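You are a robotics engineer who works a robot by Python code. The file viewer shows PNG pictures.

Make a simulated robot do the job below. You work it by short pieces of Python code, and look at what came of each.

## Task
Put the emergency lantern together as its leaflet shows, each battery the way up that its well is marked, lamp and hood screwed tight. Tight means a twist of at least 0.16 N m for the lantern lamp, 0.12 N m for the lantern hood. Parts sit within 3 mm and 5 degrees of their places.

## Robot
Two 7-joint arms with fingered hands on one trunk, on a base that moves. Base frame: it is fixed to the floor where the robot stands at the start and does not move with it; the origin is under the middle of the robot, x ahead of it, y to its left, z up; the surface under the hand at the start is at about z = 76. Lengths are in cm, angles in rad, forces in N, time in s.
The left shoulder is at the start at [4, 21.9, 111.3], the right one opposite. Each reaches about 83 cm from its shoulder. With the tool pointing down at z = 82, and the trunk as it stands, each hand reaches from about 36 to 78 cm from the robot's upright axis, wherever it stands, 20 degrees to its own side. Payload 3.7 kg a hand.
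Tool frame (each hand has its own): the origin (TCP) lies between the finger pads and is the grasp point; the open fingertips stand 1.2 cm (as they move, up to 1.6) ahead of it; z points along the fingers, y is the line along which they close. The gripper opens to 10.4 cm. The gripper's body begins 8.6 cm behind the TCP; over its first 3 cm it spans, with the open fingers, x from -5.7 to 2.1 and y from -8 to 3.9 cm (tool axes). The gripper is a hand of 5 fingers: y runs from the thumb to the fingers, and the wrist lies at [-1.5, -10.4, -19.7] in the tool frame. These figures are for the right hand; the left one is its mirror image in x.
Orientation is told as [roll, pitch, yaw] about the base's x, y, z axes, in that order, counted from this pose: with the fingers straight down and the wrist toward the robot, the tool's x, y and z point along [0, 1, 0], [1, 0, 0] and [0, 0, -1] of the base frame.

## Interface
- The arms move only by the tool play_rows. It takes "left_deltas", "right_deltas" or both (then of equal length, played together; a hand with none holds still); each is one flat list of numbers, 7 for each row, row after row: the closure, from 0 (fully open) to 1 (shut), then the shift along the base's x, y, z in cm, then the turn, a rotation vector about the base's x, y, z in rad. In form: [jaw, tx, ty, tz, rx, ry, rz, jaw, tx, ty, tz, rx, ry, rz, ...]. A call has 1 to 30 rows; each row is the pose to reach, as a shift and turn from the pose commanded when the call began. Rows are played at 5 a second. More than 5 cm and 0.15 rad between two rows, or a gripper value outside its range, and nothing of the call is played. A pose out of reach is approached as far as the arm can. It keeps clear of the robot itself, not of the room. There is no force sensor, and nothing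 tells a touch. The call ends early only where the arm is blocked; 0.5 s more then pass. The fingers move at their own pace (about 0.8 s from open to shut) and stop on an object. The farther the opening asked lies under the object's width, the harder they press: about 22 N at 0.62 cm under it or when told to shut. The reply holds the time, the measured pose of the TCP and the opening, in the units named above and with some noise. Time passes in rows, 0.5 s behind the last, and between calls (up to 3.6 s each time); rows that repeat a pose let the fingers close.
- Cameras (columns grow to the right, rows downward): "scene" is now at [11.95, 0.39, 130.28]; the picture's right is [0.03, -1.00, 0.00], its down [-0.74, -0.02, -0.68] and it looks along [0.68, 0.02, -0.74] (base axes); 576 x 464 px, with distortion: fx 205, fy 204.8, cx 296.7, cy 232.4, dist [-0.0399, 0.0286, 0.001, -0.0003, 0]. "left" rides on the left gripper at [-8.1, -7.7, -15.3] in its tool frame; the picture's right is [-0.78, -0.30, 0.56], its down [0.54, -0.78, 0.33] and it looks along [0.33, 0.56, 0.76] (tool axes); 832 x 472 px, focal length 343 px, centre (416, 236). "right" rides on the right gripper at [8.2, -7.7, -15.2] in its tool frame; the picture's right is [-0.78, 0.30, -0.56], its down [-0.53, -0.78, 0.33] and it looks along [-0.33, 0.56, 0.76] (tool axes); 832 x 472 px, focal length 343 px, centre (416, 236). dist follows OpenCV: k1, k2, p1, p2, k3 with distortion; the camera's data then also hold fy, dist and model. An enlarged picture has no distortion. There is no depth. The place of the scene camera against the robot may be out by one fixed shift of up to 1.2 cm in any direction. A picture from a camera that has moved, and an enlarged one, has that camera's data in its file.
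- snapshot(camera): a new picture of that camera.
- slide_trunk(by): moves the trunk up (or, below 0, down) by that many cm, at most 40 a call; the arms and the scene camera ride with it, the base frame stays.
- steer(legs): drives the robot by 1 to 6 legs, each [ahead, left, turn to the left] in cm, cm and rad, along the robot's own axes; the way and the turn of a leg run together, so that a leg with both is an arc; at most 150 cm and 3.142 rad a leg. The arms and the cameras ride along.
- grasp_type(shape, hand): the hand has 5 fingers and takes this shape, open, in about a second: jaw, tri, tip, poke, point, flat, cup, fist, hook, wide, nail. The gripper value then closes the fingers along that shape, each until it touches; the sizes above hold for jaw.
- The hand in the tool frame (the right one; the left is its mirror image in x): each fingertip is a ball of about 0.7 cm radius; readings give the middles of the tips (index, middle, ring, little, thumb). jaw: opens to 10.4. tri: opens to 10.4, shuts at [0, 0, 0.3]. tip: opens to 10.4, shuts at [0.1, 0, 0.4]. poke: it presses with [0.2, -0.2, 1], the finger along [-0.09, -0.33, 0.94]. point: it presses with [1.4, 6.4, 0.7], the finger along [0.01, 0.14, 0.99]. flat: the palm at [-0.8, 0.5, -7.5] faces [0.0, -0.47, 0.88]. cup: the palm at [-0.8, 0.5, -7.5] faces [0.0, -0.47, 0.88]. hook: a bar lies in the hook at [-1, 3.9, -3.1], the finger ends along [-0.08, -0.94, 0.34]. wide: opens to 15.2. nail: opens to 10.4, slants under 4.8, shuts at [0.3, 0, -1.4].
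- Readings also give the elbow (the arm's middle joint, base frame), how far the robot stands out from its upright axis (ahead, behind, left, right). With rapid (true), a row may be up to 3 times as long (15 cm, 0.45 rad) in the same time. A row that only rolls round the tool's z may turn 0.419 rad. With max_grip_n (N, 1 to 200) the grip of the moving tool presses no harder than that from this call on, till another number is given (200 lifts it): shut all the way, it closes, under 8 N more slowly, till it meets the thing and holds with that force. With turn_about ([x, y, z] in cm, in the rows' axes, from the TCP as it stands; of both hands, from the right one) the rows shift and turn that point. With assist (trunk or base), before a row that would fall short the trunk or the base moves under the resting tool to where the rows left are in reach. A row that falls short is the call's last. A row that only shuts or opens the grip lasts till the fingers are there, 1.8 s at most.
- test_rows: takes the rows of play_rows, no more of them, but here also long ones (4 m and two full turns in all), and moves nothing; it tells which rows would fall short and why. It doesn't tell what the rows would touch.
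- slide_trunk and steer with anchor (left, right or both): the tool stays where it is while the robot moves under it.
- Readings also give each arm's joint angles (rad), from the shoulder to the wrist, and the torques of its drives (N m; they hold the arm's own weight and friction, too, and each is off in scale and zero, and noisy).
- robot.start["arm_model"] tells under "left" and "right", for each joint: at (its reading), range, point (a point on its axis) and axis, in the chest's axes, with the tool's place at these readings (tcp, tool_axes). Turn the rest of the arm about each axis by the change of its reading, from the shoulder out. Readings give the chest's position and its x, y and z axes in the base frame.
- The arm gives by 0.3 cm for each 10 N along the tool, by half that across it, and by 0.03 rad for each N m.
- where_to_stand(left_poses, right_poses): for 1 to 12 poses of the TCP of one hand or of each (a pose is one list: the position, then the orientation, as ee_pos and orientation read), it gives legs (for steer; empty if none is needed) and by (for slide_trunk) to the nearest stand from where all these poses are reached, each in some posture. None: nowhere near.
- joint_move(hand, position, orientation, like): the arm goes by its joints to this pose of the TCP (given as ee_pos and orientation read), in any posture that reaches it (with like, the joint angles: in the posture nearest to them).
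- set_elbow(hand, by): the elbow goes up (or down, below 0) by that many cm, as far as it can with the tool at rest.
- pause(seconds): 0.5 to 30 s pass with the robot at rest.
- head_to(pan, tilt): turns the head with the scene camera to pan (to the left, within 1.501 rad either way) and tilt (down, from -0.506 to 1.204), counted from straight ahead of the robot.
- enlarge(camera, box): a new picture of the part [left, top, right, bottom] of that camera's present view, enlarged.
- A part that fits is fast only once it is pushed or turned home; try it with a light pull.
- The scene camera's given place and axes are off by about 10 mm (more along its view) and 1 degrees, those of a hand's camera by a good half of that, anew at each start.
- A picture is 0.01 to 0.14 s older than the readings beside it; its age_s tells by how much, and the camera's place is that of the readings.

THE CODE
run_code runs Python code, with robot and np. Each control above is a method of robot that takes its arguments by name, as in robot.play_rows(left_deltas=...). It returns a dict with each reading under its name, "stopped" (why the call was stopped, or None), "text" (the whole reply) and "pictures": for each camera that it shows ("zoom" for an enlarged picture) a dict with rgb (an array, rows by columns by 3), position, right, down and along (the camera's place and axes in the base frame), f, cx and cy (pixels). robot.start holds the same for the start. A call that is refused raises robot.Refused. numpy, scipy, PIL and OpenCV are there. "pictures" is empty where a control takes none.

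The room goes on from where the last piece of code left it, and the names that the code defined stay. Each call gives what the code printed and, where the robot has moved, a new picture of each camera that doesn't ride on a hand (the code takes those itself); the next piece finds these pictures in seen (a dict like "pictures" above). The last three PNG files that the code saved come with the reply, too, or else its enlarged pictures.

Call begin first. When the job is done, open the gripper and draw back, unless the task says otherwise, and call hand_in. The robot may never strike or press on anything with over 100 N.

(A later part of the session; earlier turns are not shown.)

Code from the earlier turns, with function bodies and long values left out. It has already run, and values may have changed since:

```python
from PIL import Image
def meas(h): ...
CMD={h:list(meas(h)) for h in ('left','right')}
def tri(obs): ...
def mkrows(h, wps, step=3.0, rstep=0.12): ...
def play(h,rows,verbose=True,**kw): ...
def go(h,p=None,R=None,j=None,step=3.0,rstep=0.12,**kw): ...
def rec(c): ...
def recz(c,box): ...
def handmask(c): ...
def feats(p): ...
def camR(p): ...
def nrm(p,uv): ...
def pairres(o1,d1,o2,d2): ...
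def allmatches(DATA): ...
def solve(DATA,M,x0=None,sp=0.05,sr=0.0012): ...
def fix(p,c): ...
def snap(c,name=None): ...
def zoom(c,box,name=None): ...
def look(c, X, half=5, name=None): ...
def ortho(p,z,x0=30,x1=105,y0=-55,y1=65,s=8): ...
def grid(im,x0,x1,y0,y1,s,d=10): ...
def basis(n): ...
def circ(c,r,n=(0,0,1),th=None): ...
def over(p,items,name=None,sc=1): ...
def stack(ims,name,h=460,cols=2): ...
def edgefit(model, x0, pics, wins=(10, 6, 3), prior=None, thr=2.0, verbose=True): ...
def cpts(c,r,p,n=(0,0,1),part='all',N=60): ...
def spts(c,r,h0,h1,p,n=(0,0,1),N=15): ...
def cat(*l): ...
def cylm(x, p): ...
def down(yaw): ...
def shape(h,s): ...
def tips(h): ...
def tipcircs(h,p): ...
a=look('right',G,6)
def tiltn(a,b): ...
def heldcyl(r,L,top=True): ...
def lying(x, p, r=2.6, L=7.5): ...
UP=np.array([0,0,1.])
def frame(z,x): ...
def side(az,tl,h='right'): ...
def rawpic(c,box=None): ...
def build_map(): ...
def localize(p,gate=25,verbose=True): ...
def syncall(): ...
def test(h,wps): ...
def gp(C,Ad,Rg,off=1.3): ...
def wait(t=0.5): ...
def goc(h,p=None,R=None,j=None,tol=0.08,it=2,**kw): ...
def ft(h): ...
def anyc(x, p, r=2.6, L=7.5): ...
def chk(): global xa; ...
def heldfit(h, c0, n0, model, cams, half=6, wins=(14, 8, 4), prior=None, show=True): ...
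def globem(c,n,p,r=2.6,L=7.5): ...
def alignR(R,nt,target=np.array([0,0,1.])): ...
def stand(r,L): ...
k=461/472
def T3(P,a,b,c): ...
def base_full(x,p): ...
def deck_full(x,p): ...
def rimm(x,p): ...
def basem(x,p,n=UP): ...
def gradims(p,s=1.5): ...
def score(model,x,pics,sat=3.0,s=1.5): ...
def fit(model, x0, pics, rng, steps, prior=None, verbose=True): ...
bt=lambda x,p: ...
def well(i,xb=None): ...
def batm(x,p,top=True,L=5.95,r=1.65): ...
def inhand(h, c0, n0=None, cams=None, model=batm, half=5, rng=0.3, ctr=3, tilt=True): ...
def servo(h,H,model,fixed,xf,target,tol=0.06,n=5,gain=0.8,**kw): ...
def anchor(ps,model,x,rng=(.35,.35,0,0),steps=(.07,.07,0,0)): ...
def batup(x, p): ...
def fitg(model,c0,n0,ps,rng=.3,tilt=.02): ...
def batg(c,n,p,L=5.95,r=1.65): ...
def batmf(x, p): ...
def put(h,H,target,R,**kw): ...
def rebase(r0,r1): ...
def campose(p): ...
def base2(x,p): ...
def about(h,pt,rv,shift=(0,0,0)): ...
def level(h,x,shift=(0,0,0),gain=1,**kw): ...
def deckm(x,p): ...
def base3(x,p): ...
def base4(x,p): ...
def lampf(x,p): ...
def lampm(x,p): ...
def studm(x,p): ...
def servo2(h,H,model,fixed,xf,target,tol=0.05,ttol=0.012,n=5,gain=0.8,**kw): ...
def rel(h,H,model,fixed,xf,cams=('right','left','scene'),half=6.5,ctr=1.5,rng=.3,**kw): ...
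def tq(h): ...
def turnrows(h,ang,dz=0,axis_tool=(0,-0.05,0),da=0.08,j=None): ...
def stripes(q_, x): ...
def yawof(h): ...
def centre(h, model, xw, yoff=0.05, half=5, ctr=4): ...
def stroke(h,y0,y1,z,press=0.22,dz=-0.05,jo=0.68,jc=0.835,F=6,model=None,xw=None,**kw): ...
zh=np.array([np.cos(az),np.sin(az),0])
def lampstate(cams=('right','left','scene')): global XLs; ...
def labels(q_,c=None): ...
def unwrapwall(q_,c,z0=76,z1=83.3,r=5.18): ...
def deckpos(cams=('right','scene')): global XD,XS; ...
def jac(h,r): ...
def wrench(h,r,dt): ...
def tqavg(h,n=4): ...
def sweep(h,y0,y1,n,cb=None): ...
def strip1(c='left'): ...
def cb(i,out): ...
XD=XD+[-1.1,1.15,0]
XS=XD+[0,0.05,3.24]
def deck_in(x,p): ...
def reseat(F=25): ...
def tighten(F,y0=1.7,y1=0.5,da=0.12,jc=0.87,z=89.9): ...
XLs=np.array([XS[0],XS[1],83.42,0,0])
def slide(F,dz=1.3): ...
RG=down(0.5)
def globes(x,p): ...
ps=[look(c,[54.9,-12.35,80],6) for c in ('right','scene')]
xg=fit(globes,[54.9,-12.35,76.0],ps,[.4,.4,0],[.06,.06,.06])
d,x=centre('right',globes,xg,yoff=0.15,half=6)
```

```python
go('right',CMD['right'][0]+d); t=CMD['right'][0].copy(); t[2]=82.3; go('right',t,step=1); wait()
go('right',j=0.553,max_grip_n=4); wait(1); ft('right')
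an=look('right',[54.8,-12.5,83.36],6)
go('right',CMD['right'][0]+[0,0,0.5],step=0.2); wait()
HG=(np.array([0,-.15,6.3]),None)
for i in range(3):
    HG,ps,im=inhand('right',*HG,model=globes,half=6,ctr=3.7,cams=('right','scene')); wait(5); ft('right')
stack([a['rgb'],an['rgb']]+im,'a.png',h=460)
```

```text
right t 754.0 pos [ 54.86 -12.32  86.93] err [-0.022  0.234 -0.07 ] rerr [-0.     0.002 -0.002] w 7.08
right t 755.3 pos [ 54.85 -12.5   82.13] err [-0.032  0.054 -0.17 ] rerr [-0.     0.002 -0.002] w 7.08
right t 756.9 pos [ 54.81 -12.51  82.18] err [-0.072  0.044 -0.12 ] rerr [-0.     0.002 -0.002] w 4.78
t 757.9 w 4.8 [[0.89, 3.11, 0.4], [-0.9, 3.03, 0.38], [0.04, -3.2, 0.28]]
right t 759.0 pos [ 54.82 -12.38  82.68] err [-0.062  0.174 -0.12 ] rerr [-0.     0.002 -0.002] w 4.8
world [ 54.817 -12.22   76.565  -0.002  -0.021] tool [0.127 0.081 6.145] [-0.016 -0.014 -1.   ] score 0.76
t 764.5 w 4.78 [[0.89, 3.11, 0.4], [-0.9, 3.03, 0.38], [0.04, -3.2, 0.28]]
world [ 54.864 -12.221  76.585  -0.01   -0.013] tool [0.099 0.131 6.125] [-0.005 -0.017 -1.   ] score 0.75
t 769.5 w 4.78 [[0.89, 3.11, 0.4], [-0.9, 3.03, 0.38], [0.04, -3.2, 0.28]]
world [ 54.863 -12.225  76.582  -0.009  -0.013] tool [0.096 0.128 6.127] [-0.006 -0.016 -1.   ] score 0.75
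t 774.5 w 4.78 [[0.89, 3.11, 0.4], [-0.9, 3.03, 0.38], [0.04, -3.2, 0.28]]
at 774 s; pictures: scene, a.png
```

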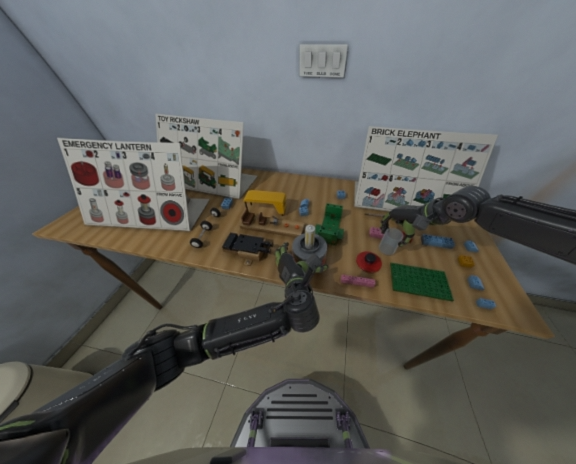

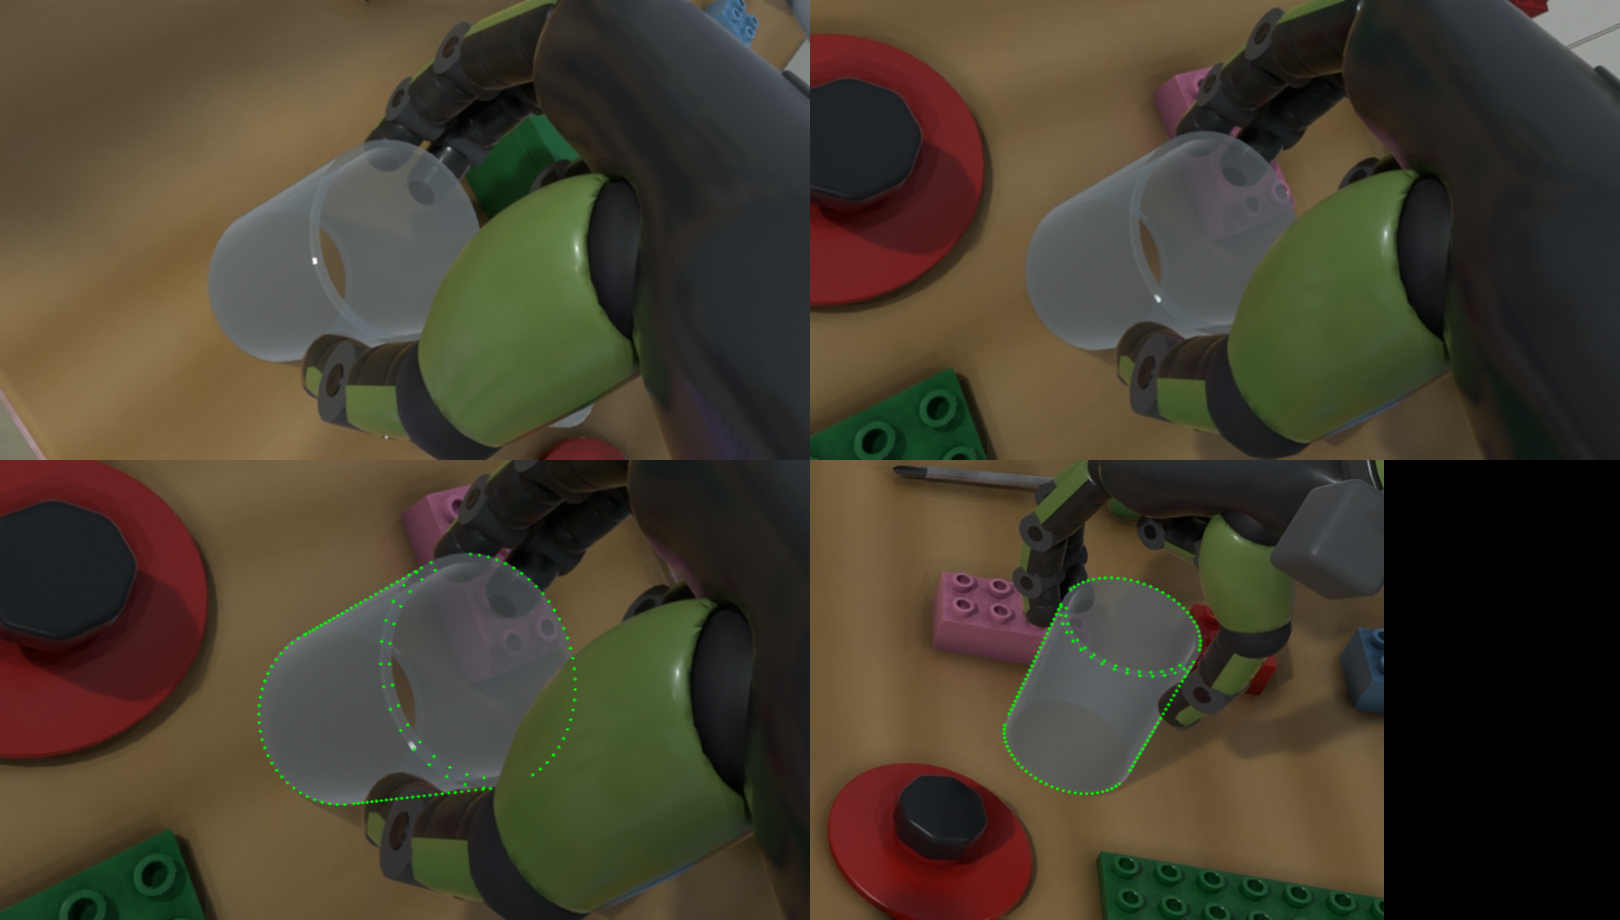

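```python
ps=deckpos(('left','scene'))
go('right',CMD['right'][0]+[0,0,6],step=0.6); ft('right')
RG=down(1.0)
play('right',mkrows('right',[([53,0,94],down(0.8),None),([52,5,99],RG,None)],0.7,0.05)); ft('right')
put('right',HG,[XD[0],XD[1],92.8],RG,step=0.7,rstep=0.05); ft('right')
ps=[look(c,[XD[0],XD[1],89],12) for c in ('right','left','scene')]
pa=anchor(ps,deckm,XD,rng=(.4,.4,0),steps=(.08,.08,0))
p,R=meas('right'); x=fit(globes,[*(p+R@HG[0]),0,0],pa,[.4,.4,.3,0,0],[.1,.1,.1,.015,.015]); print(x[:2]-XD[:2])
stack([over(q_,[globes(x,q_)[0],deckm(XD,q_)[0]]) for q_ in pa],'a.png',h=460)
```

```text
deck [50.668 13.976 80.857  0.007  0.001] ahead of left TCP 1.55 side -0.32
right t 776.7 pos [ 54.96 -12.51  88.81] err [0.078 0.044 0.01 ] rerr [-0.001  0.    -0.002] w 4.78
t 776.7 w 4.78 [[0.89, 3.11, 0.4], [-0.9, 3.03, 0.38], [0.04, -3.2, 0.28]]
right t 783.9 pos [52.05  5.05 99.08] err [0.05 0.05 0.08] rerr [-0.004  0.003  0.002] w 4.78
t 783.9 w 4.78 [[0.89, 3.11, 0.4], [-0.9, 3.03, 0.38], [0.04, -3.2, 0.28]]
right t 787.5 pos [50.68 14.05 98.88] err [-0.024  0.132 -0.049] rerr [0.003 0.004 0.001] w 4.78
t 788.0 w 4.78 [[0.89, 3.11, 0.4], [-0.9, 3.03, 0.38], [0.04, -3.2, 0.28]]
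  shifts  right [-0.18  0.13] 0.65 left [-0.01 -0.02] 0.70 scene [-0.13  0.12] 0.68
fit [50.518 14.161 92.529 -0.001  0.001] score 0.534
[-0.15   0.185]
at 788 s; pictures: scene, a.png
```

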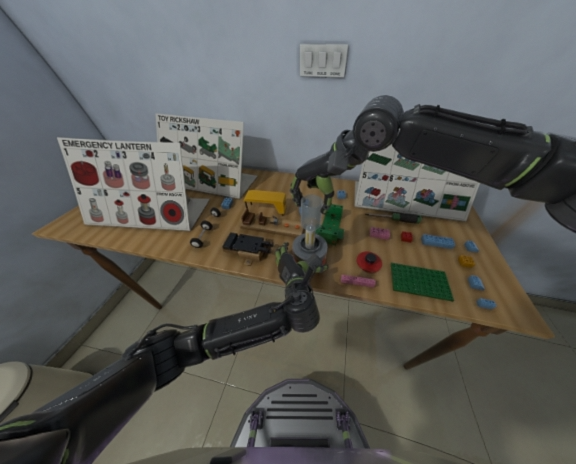

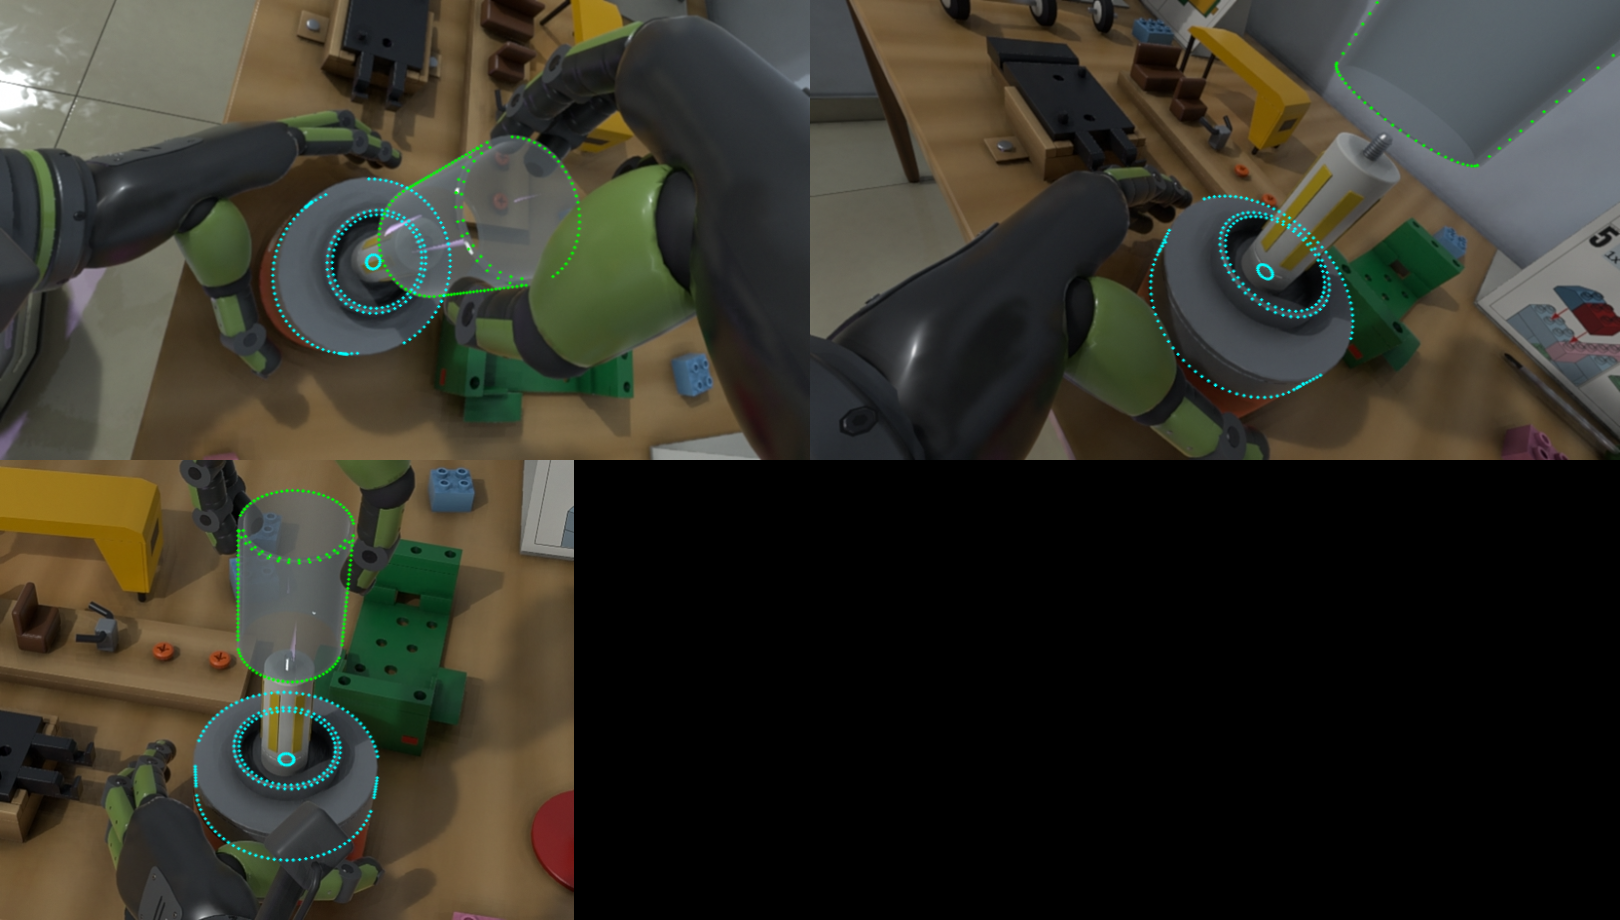

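```python
go('right',CMD['right'][0]+[0.12,-0.15,-7.6],step=0.6); wait(); ft('right')
x,im=servo2('right',HG,globes,deckm,XD,[XD[0],XD[1],84.7],half=7.5,ctr=1.5,n=5,ttol=0.015)
stack(im,'a.png',h=460)
```

```text
right t 791.1 pos [50.89 13.8  91.28] err [ 0.066  0.032 -0.049] rerr [ 0.002 -0.002  0.001] w 4.8
t 791.6 w 4.77 [[0.89, 3.11, 0.4], [-0.9, 3.03, 0.38], [-0.02, -3.22, 0.26]]
  shifts  right [-0.04  0.09] 0.58 left [ 0.03 -0.01] 0.57 scene [-0.1   0.08] 0.54
off [ 0.266 -0.115  0.265] tilt [-0.008  0.007] cmd [50.824 13.768 91.329]
  shifts  right [-0.26  0.14] 0.53 left [0.03 0.01] 0.56 scene [-0.08  0.07] 0.55
off [-0.008  0.033  0.076] tilt [-0.007  0.006] cmd [50.611 13.86  91.117]
at 793 s; pictures: scene, a.png
```

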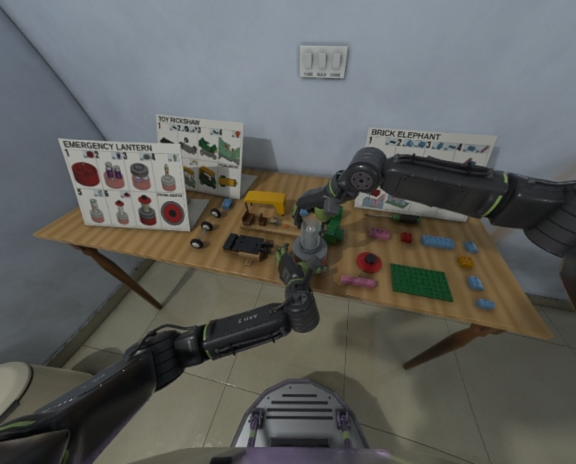

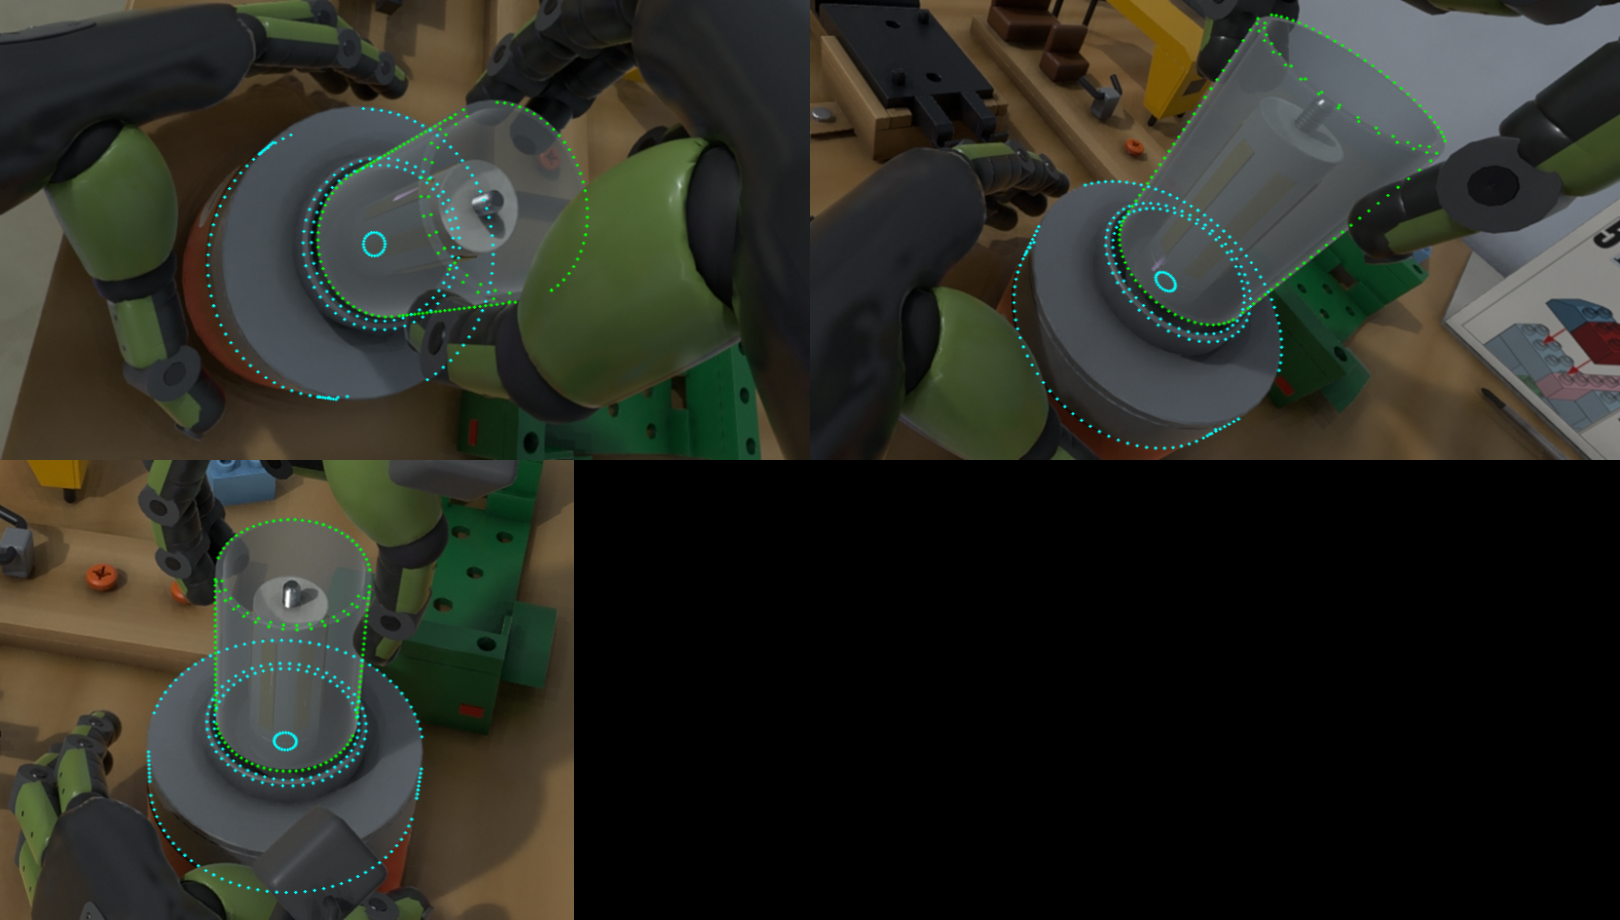

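```python
go('right',CMD['right'][0]+[0,0,-0.8],step=0.15); wait(); ft('right')
def globeup(x,p):
    n=tiltn(x[3],x[4]) if len(x)>3 else UP; c=np.array(x[:3])
    return cat(spts(c,2.6,1.5,7.2,p,n,N=25),cpts(c+n*7.5,2.6,p,n,'far',60),cpts(c+n*7.5,2.4,p,n,'near',40),cpts(c+n*7.5,2.6,p,n,'near',40))
x,ps,im=rel('right',HG,globeup,deckm,XD,half=7.5,ctr=2); print(x[:3]-XD-[0,0,2.4],x[3:])
stack([q_['rgb'] for q_ in ps]+im[1:2],'a.png',h=460)
```

```text
right t 794.3 pos [50.65 13.97 90.26] err [ 0.039  0.11  -0.057] rerr [ 0.004 -0.002 -0.001] w 4.77
t 794.8 w 4.77 [[0.89, 3.11, 0.4], [-0.9, 3.03, 0.38], [-0.02, -3.22, 0.26]]
  shifts  right [0.02 0.02] 0.52 left [ 0.03 -0.  ] 0.51 scene [-0.07  0.07] 0.51
[0.004 0.019 0.704] [-0.006  0.002]
at 795 s; pictures: scene, a.png
```

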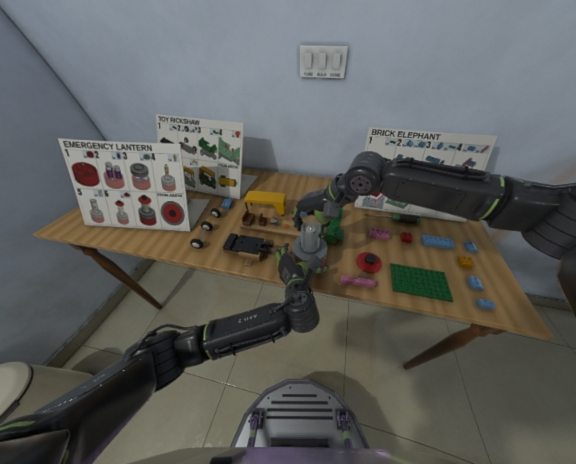

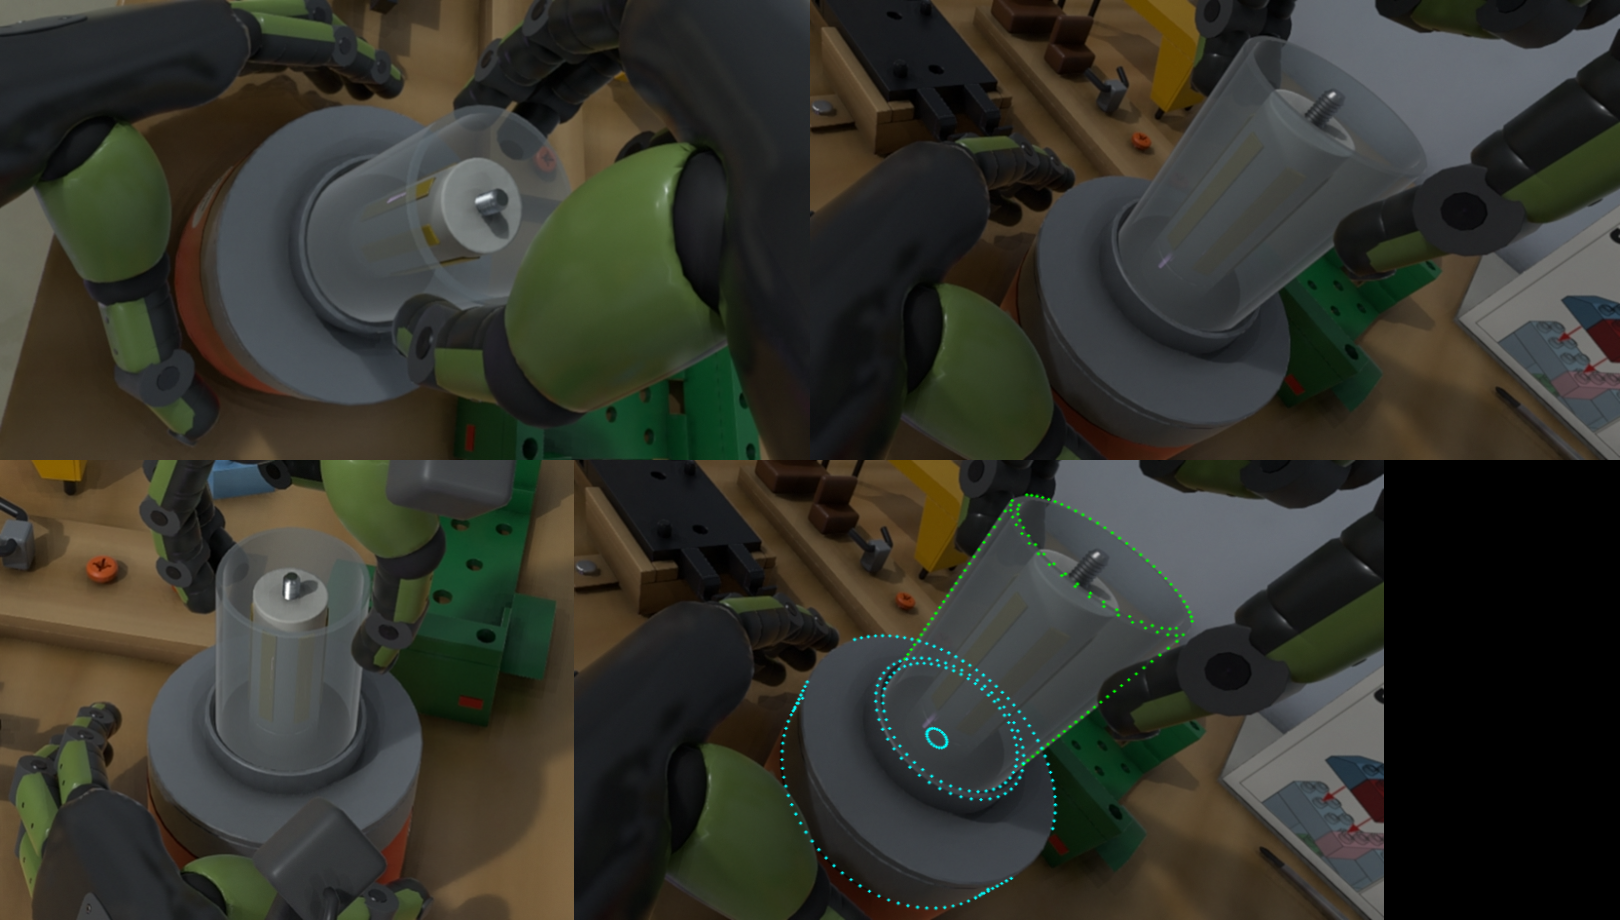

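```python
go('right',CMD['right'][0]+[0,0,-0.85],step=0.15); wait()
go('right',j=0.3); wait(); go('right',CMD['right'][0]+[0,0,5],step=1); wait()
ps=anchor([look(c,[XD[0],XD[1],86],8) for c in ('right','left','scene')],deckm,XD,rng=(.3,.3,0),steps=(.06,.06,0))
x=fit(globeup,[XD[0],XD[1],83.3,0,0],ps,[.1,.1,.4,0,0],[.05,.05,.08,.01,.01]); print('globe rel plate',x[:3]-XD-[0,0,2.4],x[3:])
def lamptop(x,p):
    c=np.array(x[:3]); return cat(cpts(c,1.28,p,N=60),spts(c,.25,.1,.7,p,N=10),cpts(c+[0,0,.85],.19,p,part='far',N=20))
XT=fit(lamptop,[XD[0],XD[1],90.7],ps,[.15,.15,.2],[.05,.05,.05]); print('lamp top',XT,'globe top',x[2]+7.5)
im=[over(q_,[globeup(x,q_)[0],lamptop(XT,q_)[0]]) for q_ in ps]
RHd=down(0.9)
go('right',[50,2,96],RHd); go('right',[49.7,-5.25,86],j=0.5); wait()
PH_=[look(c,[49.7,-5.25,77.5],4.5) for c in ('right','left','scene')]
stack(im,'a.png',h=380,cols=3); stack([q_['rgb'] for q_ in PH_],'b.png',h=472)
```

```text
right t 796.2 pos [50.68 14.07 89.44] err [ 0.069  0.21  -0.027] rerr [ 0.002 -0.001  0.   ] w 4.77
right t 798.1 pos [50.59 13.97 89.51] err [-0.021  0.11   0.043] rerr [ 0.001 -0.     0.002] w 7.41
right t 800.0 pos [50.61 14.05 94.46] err [-0.001  0.19  -0.007] rerr [ 0.001 -0.001  0.001] w 7.42
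  shifts  right [-0.    0.04] 0.57 left [ 0.03 -0.01] 0.49 scene [-0.04  0.05] 0.51
fit [50.668 14.011 83.201  0.    -0.   ] score 0.691
globe rel plate [-0.     0.034 -0.059] [ 0. -0.]
fit [50.745 14.04  90.649] score 0.797
lamp top [50.745 14.04  90.649] globe top 90.70094454736703
right t 802.0 pos [50.05  2.01 95.84] err [ 0.05  0.01 -0.16] rerr [-0.     0.003  0.006] w 7.42
right t 803.6 pos [49.72 -5.18 85.98] err [ 0.02  0.07 -0.02] rerr [-0.     0.003  0.006] w 5.24
out of view left 703.3045548633388 627.8043366417384
at 804 s; pictures: scene, a.png, b.png
```

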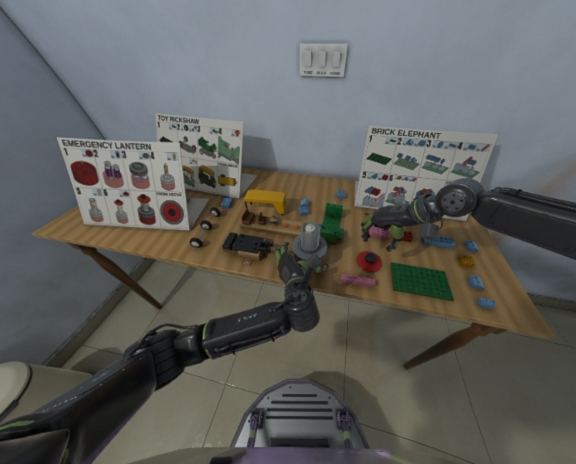

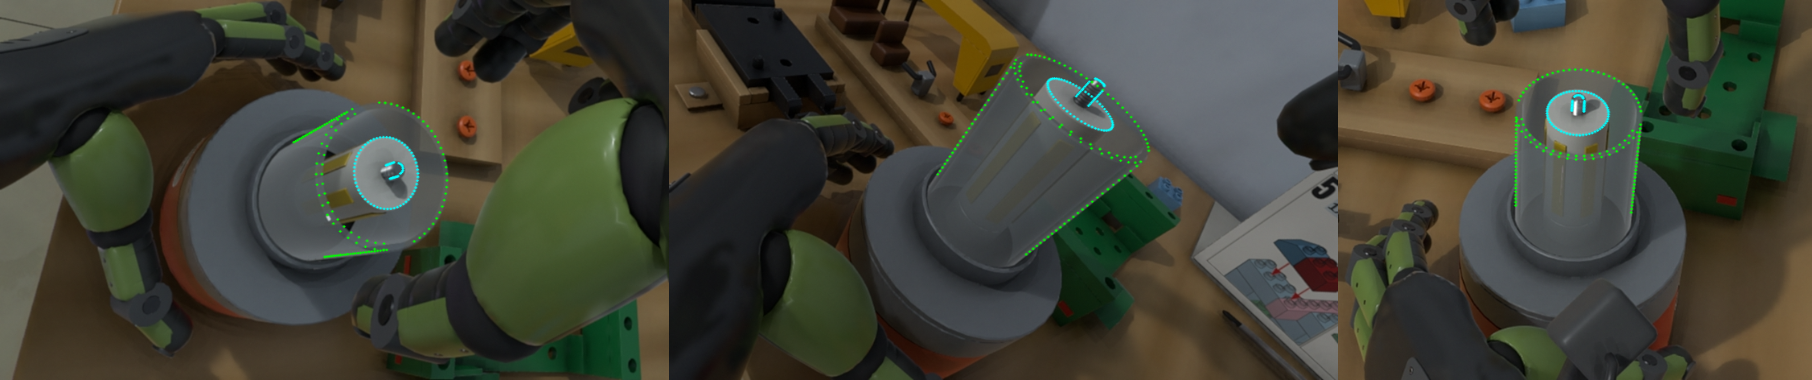

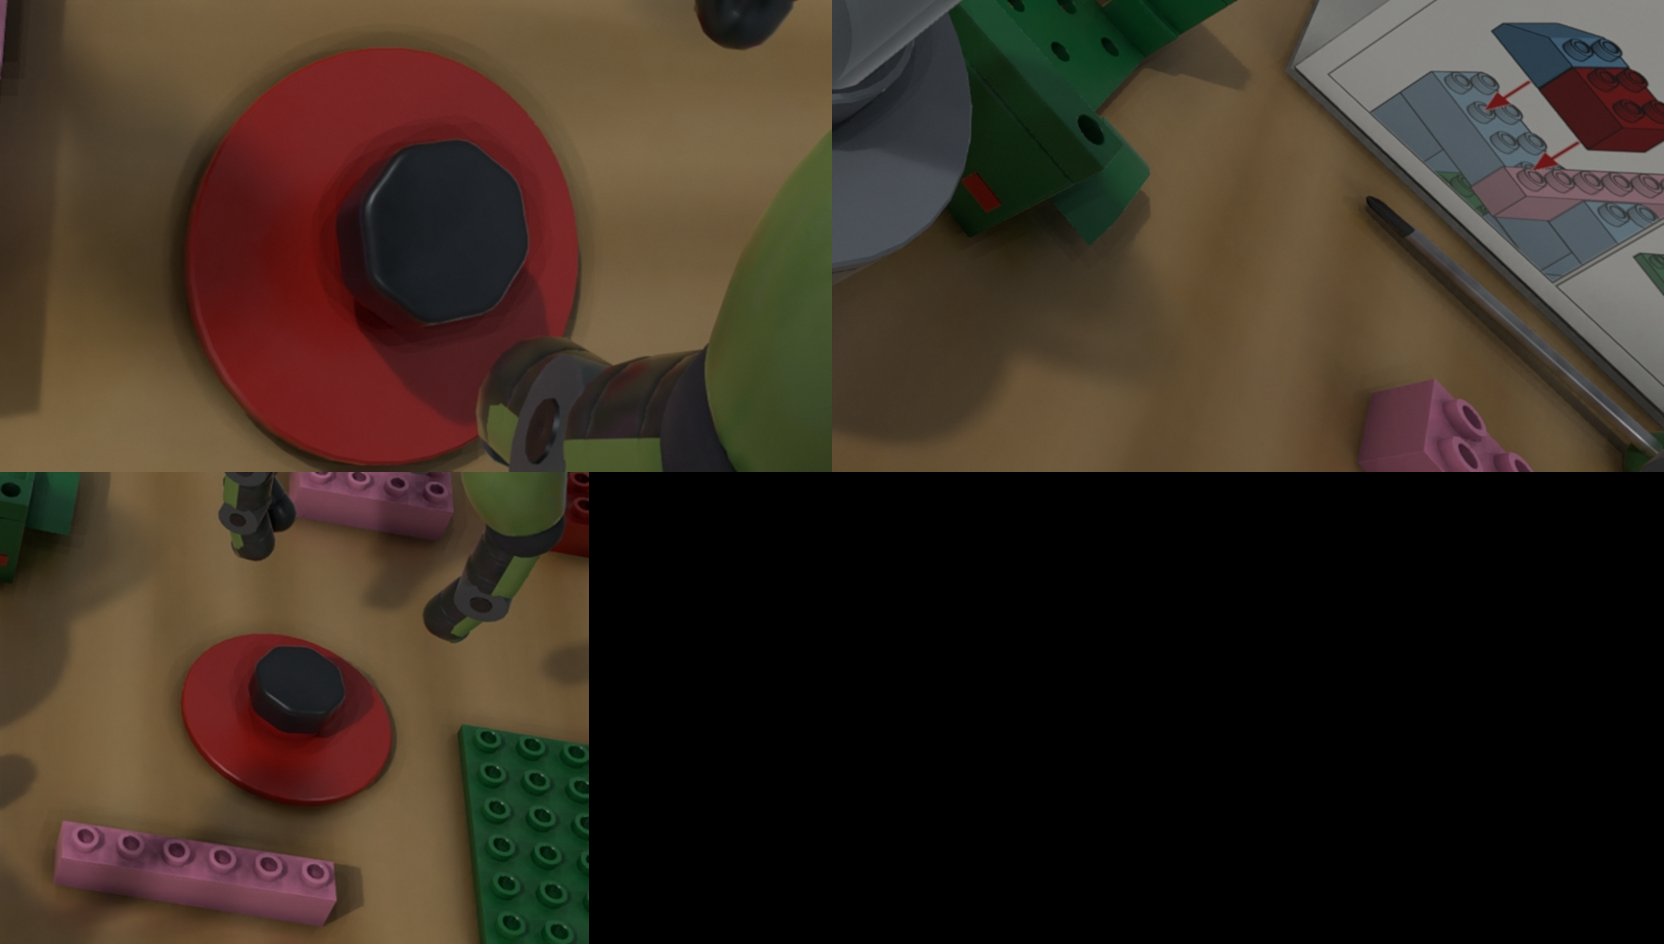

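```python
def octa(c,R,ang,n=UP,N=5):
    a_,b_,_=basis(n); V=[np.array(c)+R*(np.cos(ang+i*np.pi/4)*a_+np.sin(ang+i*np.pi/4)*b_) for i in range(9)]
    P=[V[i]+(V[i+1]-V[i])*t for i in range(8) for t in np.linspace(.15,.85,N)]; T=[V[i+1]-V[i] for i in range(8) for t in range(N)]
    return np.array(P),np.array(T)
def hoodf(x,p):
    cx,cy,Rd,t,Rk,Hk,ang=x; c=np.array([cx,cy,76.05])
    return cat(cpts(c+UP*t,Rd,p,part='far',N=80),cpts(c,Rd,p,part='near',N=80),octa(c+UP*Hk,Rk,ang))
pp=[PH_[0],PH_[2]]
print(tri([(pp[0],448,232),(pp[1],299*k,(680-472)*k)]))
xh=fit(hoodf,[49.7,-5.25,3.9,.3,1.65,2.9,0],pp,[.2,.2,.15,0,0,.2,.4],[.1,.1,.07,.05,.04,.1,.1])
xh=fit(hoodf,xh,pp,[0,0,0,0,.1,.15,0],[.04,.04,.04,.05,.03,.05,.03])
stack([over(q_,[hoodf(xh,q_)[0]]+[octa([xh[0],xh[1],76.05+z_],xh[4],xh[6])[0] for z_ in (1.3,1.7)]) for q_ in pp],'a.png',h=472)
```

```text
(array([50.011, -5.321, 78.451]), [0.11, 0.11])
fit [49.889 -5.292  4.007  0.299  1.733  2.581  0.366] score 0.931
fit [49.888 -5.293  4.006  0.3    1.733  2.582  0.366] score 0.931
at 804 s; pictures: a.png
```

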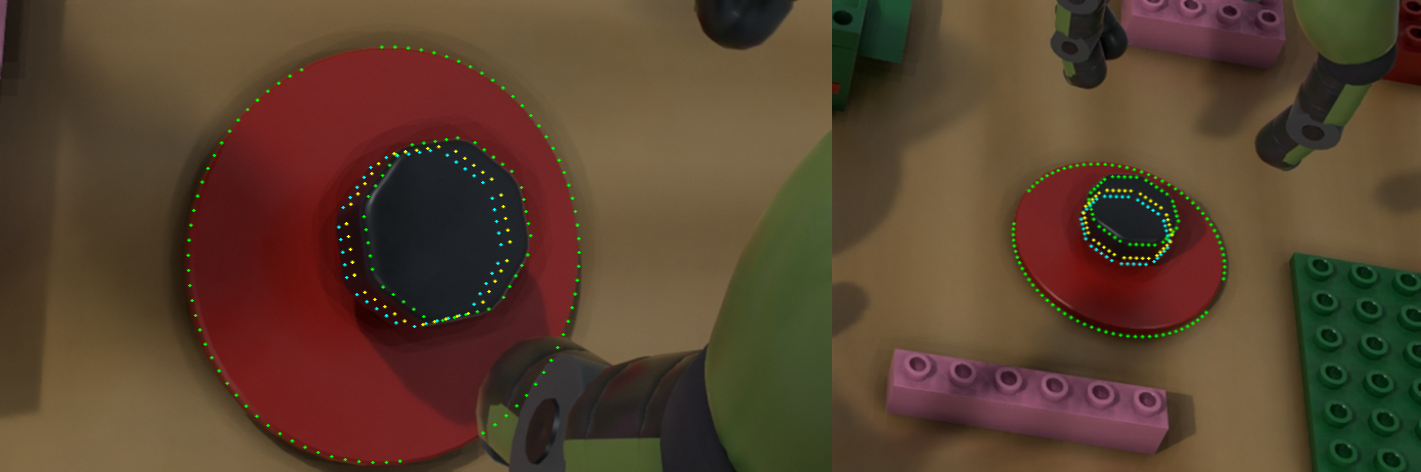

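```python
HANG=[0.366]
def hoodm(x,p):
    n=tiltn(x[3],x[4]) if len(x)>3 else UP; c=np.array(x[:3])
    return cat(cpts(c+n*.3,4.0,p,n,part='far',N=100),cpts(c,4.0,p,n,part='near',N=100),octa(c+n*2.58,1.73,HANG[0],n,N=6))
RHd=down(0.76)
go('right',[49.85,-5.3,82],RHd,0.5,step=1.5); wait()
d,x=centre('right',hoodm,np.array([49.89,-5.29,76.05]),yoff=0.08,ctr=1.5); print(d)
go('right',CMD['right'][0]+d); t=CMD['right'][0].copy(); t[2]=78.45; go('right',t,step=0.8); wait()
go('right',j=0.76,max_grip_n=6); wait(1); ft('right')
go('right',CMD['right'][0]+[0,0,0.6],step=0.2); wait()
HH=(np.array([0,-.08,2.35]),None)
for i in range(2):
    HH,ps,im=inhand('right',*HH,model=hoodm,half=5,ctr=1.5,cams=('right','scene')); wait(4); ft('right')
stack(im,'a.png',h=460)
```

```text
right t 805.2 pos [49.92 -5.33 81.99] err [ 0.07 -0.03 -0.01] rerr [0.004 0.001 0.005] w 5.22
[ 0.103  0.078 -0.   ]
right t 806.1 pos [49.95 -5.15 81.9 ] err [-0.003  0.072 -0.1  ] rerr [ 0.003 -0.     0.005] w 5.22
right t 807.5 pos [49.75 -5.16 78.36] err [-0.203  0.062 -0.09 ] rerr [0.001 0.001 0.005] w 5.22
right t 809.3 pos [49.74 -5.14 78.38] err [-0.213  0.082 -0.07 ] rerr [ 0.003 -0.     0.005] w 2.85
t 810.3 w 2.83 [[0.85, 2.05, 0.43], [-0.89, 1.91, 0.42], [0.0, -2.2, 0.33]]
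right t 811.2 pos [49.81 -5.3  78.93] err [-0.143 -0.078 -0.12 ] rerr [0.001 0.001 0.005] w 2.69
world [49.932 -5.2   76.656  0.007 -0.008] tool [-0.003  0.157  2.264] [-0.008 -0.001 -1.   ] score 0.72
t 815.7 w 2.69 [[0.85, 2.05, 0.43], [-0.89, 1.91, 0.42], [0.0, -2.2, 0.33]]
world [49.947 -5.189 76.623  0.004 -0.01 ] tool [-0.013  0.168  2.297] [-0.008 -0.005 -1.   ] score 0.72
t 819.7 w 2.85 [[0.87, 2.08, 0.44], [-0.89, 1.91, 0.42], [0.18, -2.18, 0.34]]
at 820 s; pictures: scene, a.png
```

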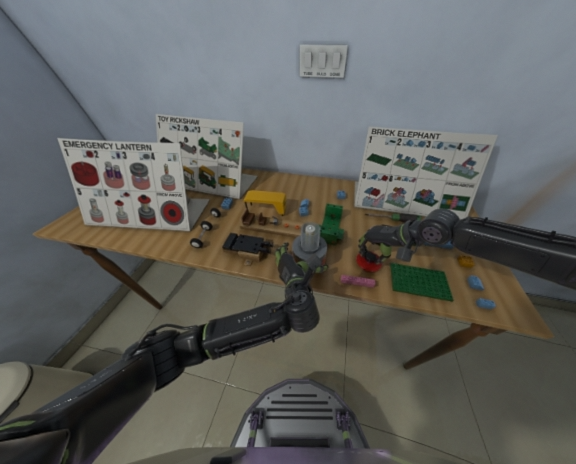

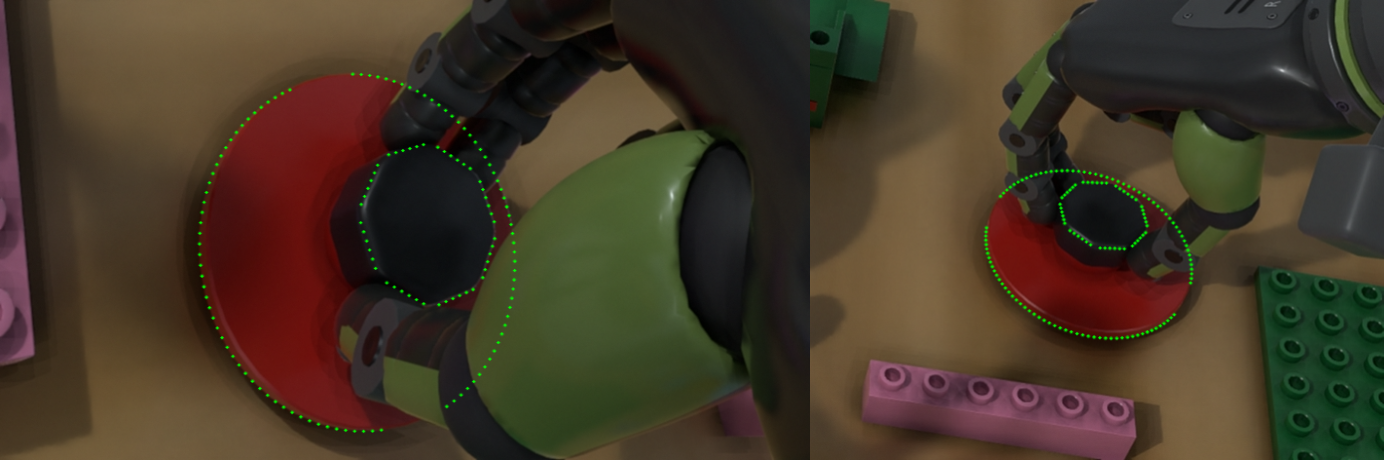

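```python
go('right',CMD['right'][0]+[0,0,17],step=0.9); ft('right')
RHs=down(1.9); HANG[0]=0.366+1.9-0.76
put('right',HH,[XT[0],XT[1],93.5],RHs,step=0.8,rstep=0.07); ft('right')
ps=[look(c,[XD[0],XD[1],88],10) for c in ('right','left','scene')]
pa=anchor(ps,deckm,XD,rng=(.4,.4,0),steps=(.06,.06,0))
p,R=meas('right'); x=fit(hoodm,[*(p+R@HH[0]),0,0],pa,[.4,.4,.3,0,0],[.1,.1,.1,.015,.015])
XT2=fit(lamptop,XT,pa[1:],[.15,.15,.1],[.05,.05,.05]); print(x[:2]-XT[:2])
stack([over(q_,[hoodm(x,q_)[0],deckm(XD,q_)[0],lamptop(XT2,q_)[0]]) for q_ in pa],'a.png',h=460)
```

```text
right t 823.9 pos [49.95 -5.23 96.01] err [-0.003 -0.008 -0.04 ] rerr [ 0.003 -0.     0.005] w 2.85
t 823.9 w 2.85 [[0.77, 2.01, 0.35], [-0.96, 1.86, 0.45], [0.02, -2.29, 0.28]]
right t 829.2 pos [50.85 13.88 95.71] err [ 0.083 -0.001 -0.087] rerr [-0.     0.002  0.   ] w 2.65
t 829.7 w 2.65 [[0.93, 1.92, 0.41], [-0.92, 2.02, 0.42], [-0.06, -2.19, 0.28]]
  shifts  right [0.01 0.16] 0.55 left [-0.02  0.01] 0.50 scene [-0.07  0.06] 0.49
fit [50.908 13.852 93.441 -0.028  0.011] score 0.616
fit [50.862 14.01  90.638] score 0.536
[ 0.163 -0.188]
at 830 s; pictures: scene, a.png
```

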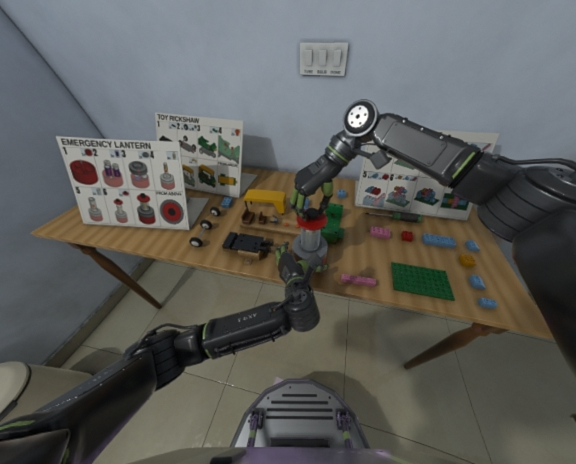

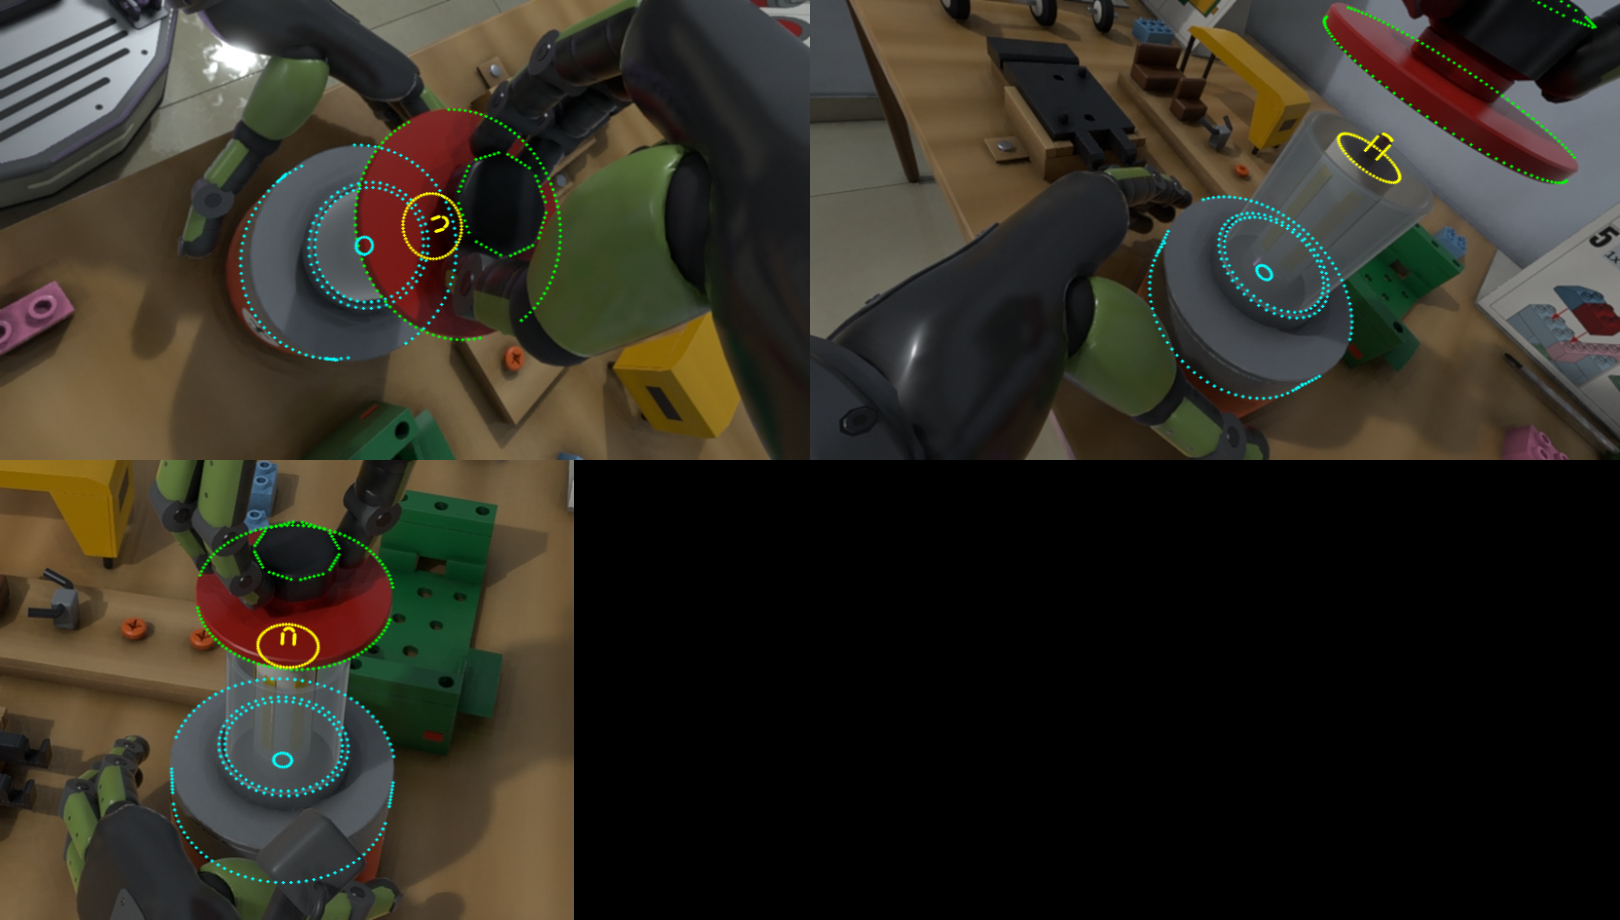

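```python
level('right',x,[-0.12,0.15,-1.5],gain=0.6,step=0.4); wait()
x,im=servo2('right',HH,hoodm,deckm,XD,[XT[0]-0.01,XT[1]-0.01,91.85],half=9,ctr=-3.5,n=5,ttol=0.015,tol=0.045)
q=look('left',[XT[0],XT[1],91.5],3.5)
stack(im+[over(q,[hoodm(x,q)[0],circ([x[0],x[1],x[2]],0.25)])],'a.png',h=460)
```

```text
right t 831.0 pos [50.67 14.11 94.19] err [-0.017  0.095 -0.109] rerr [-0.    -0.003 -0.001] w 2.71
  shifts  right [0.   0.23] 0.51 left [-0.01  0.02] 0.48 scene [-0.02  0.07] 0.52
off [0.009 0.033 0.105] tilt [-0.004  0.01 ] cmd [50.687 14.015 94.299]
at 831 s; pictures: scene, a.png
```

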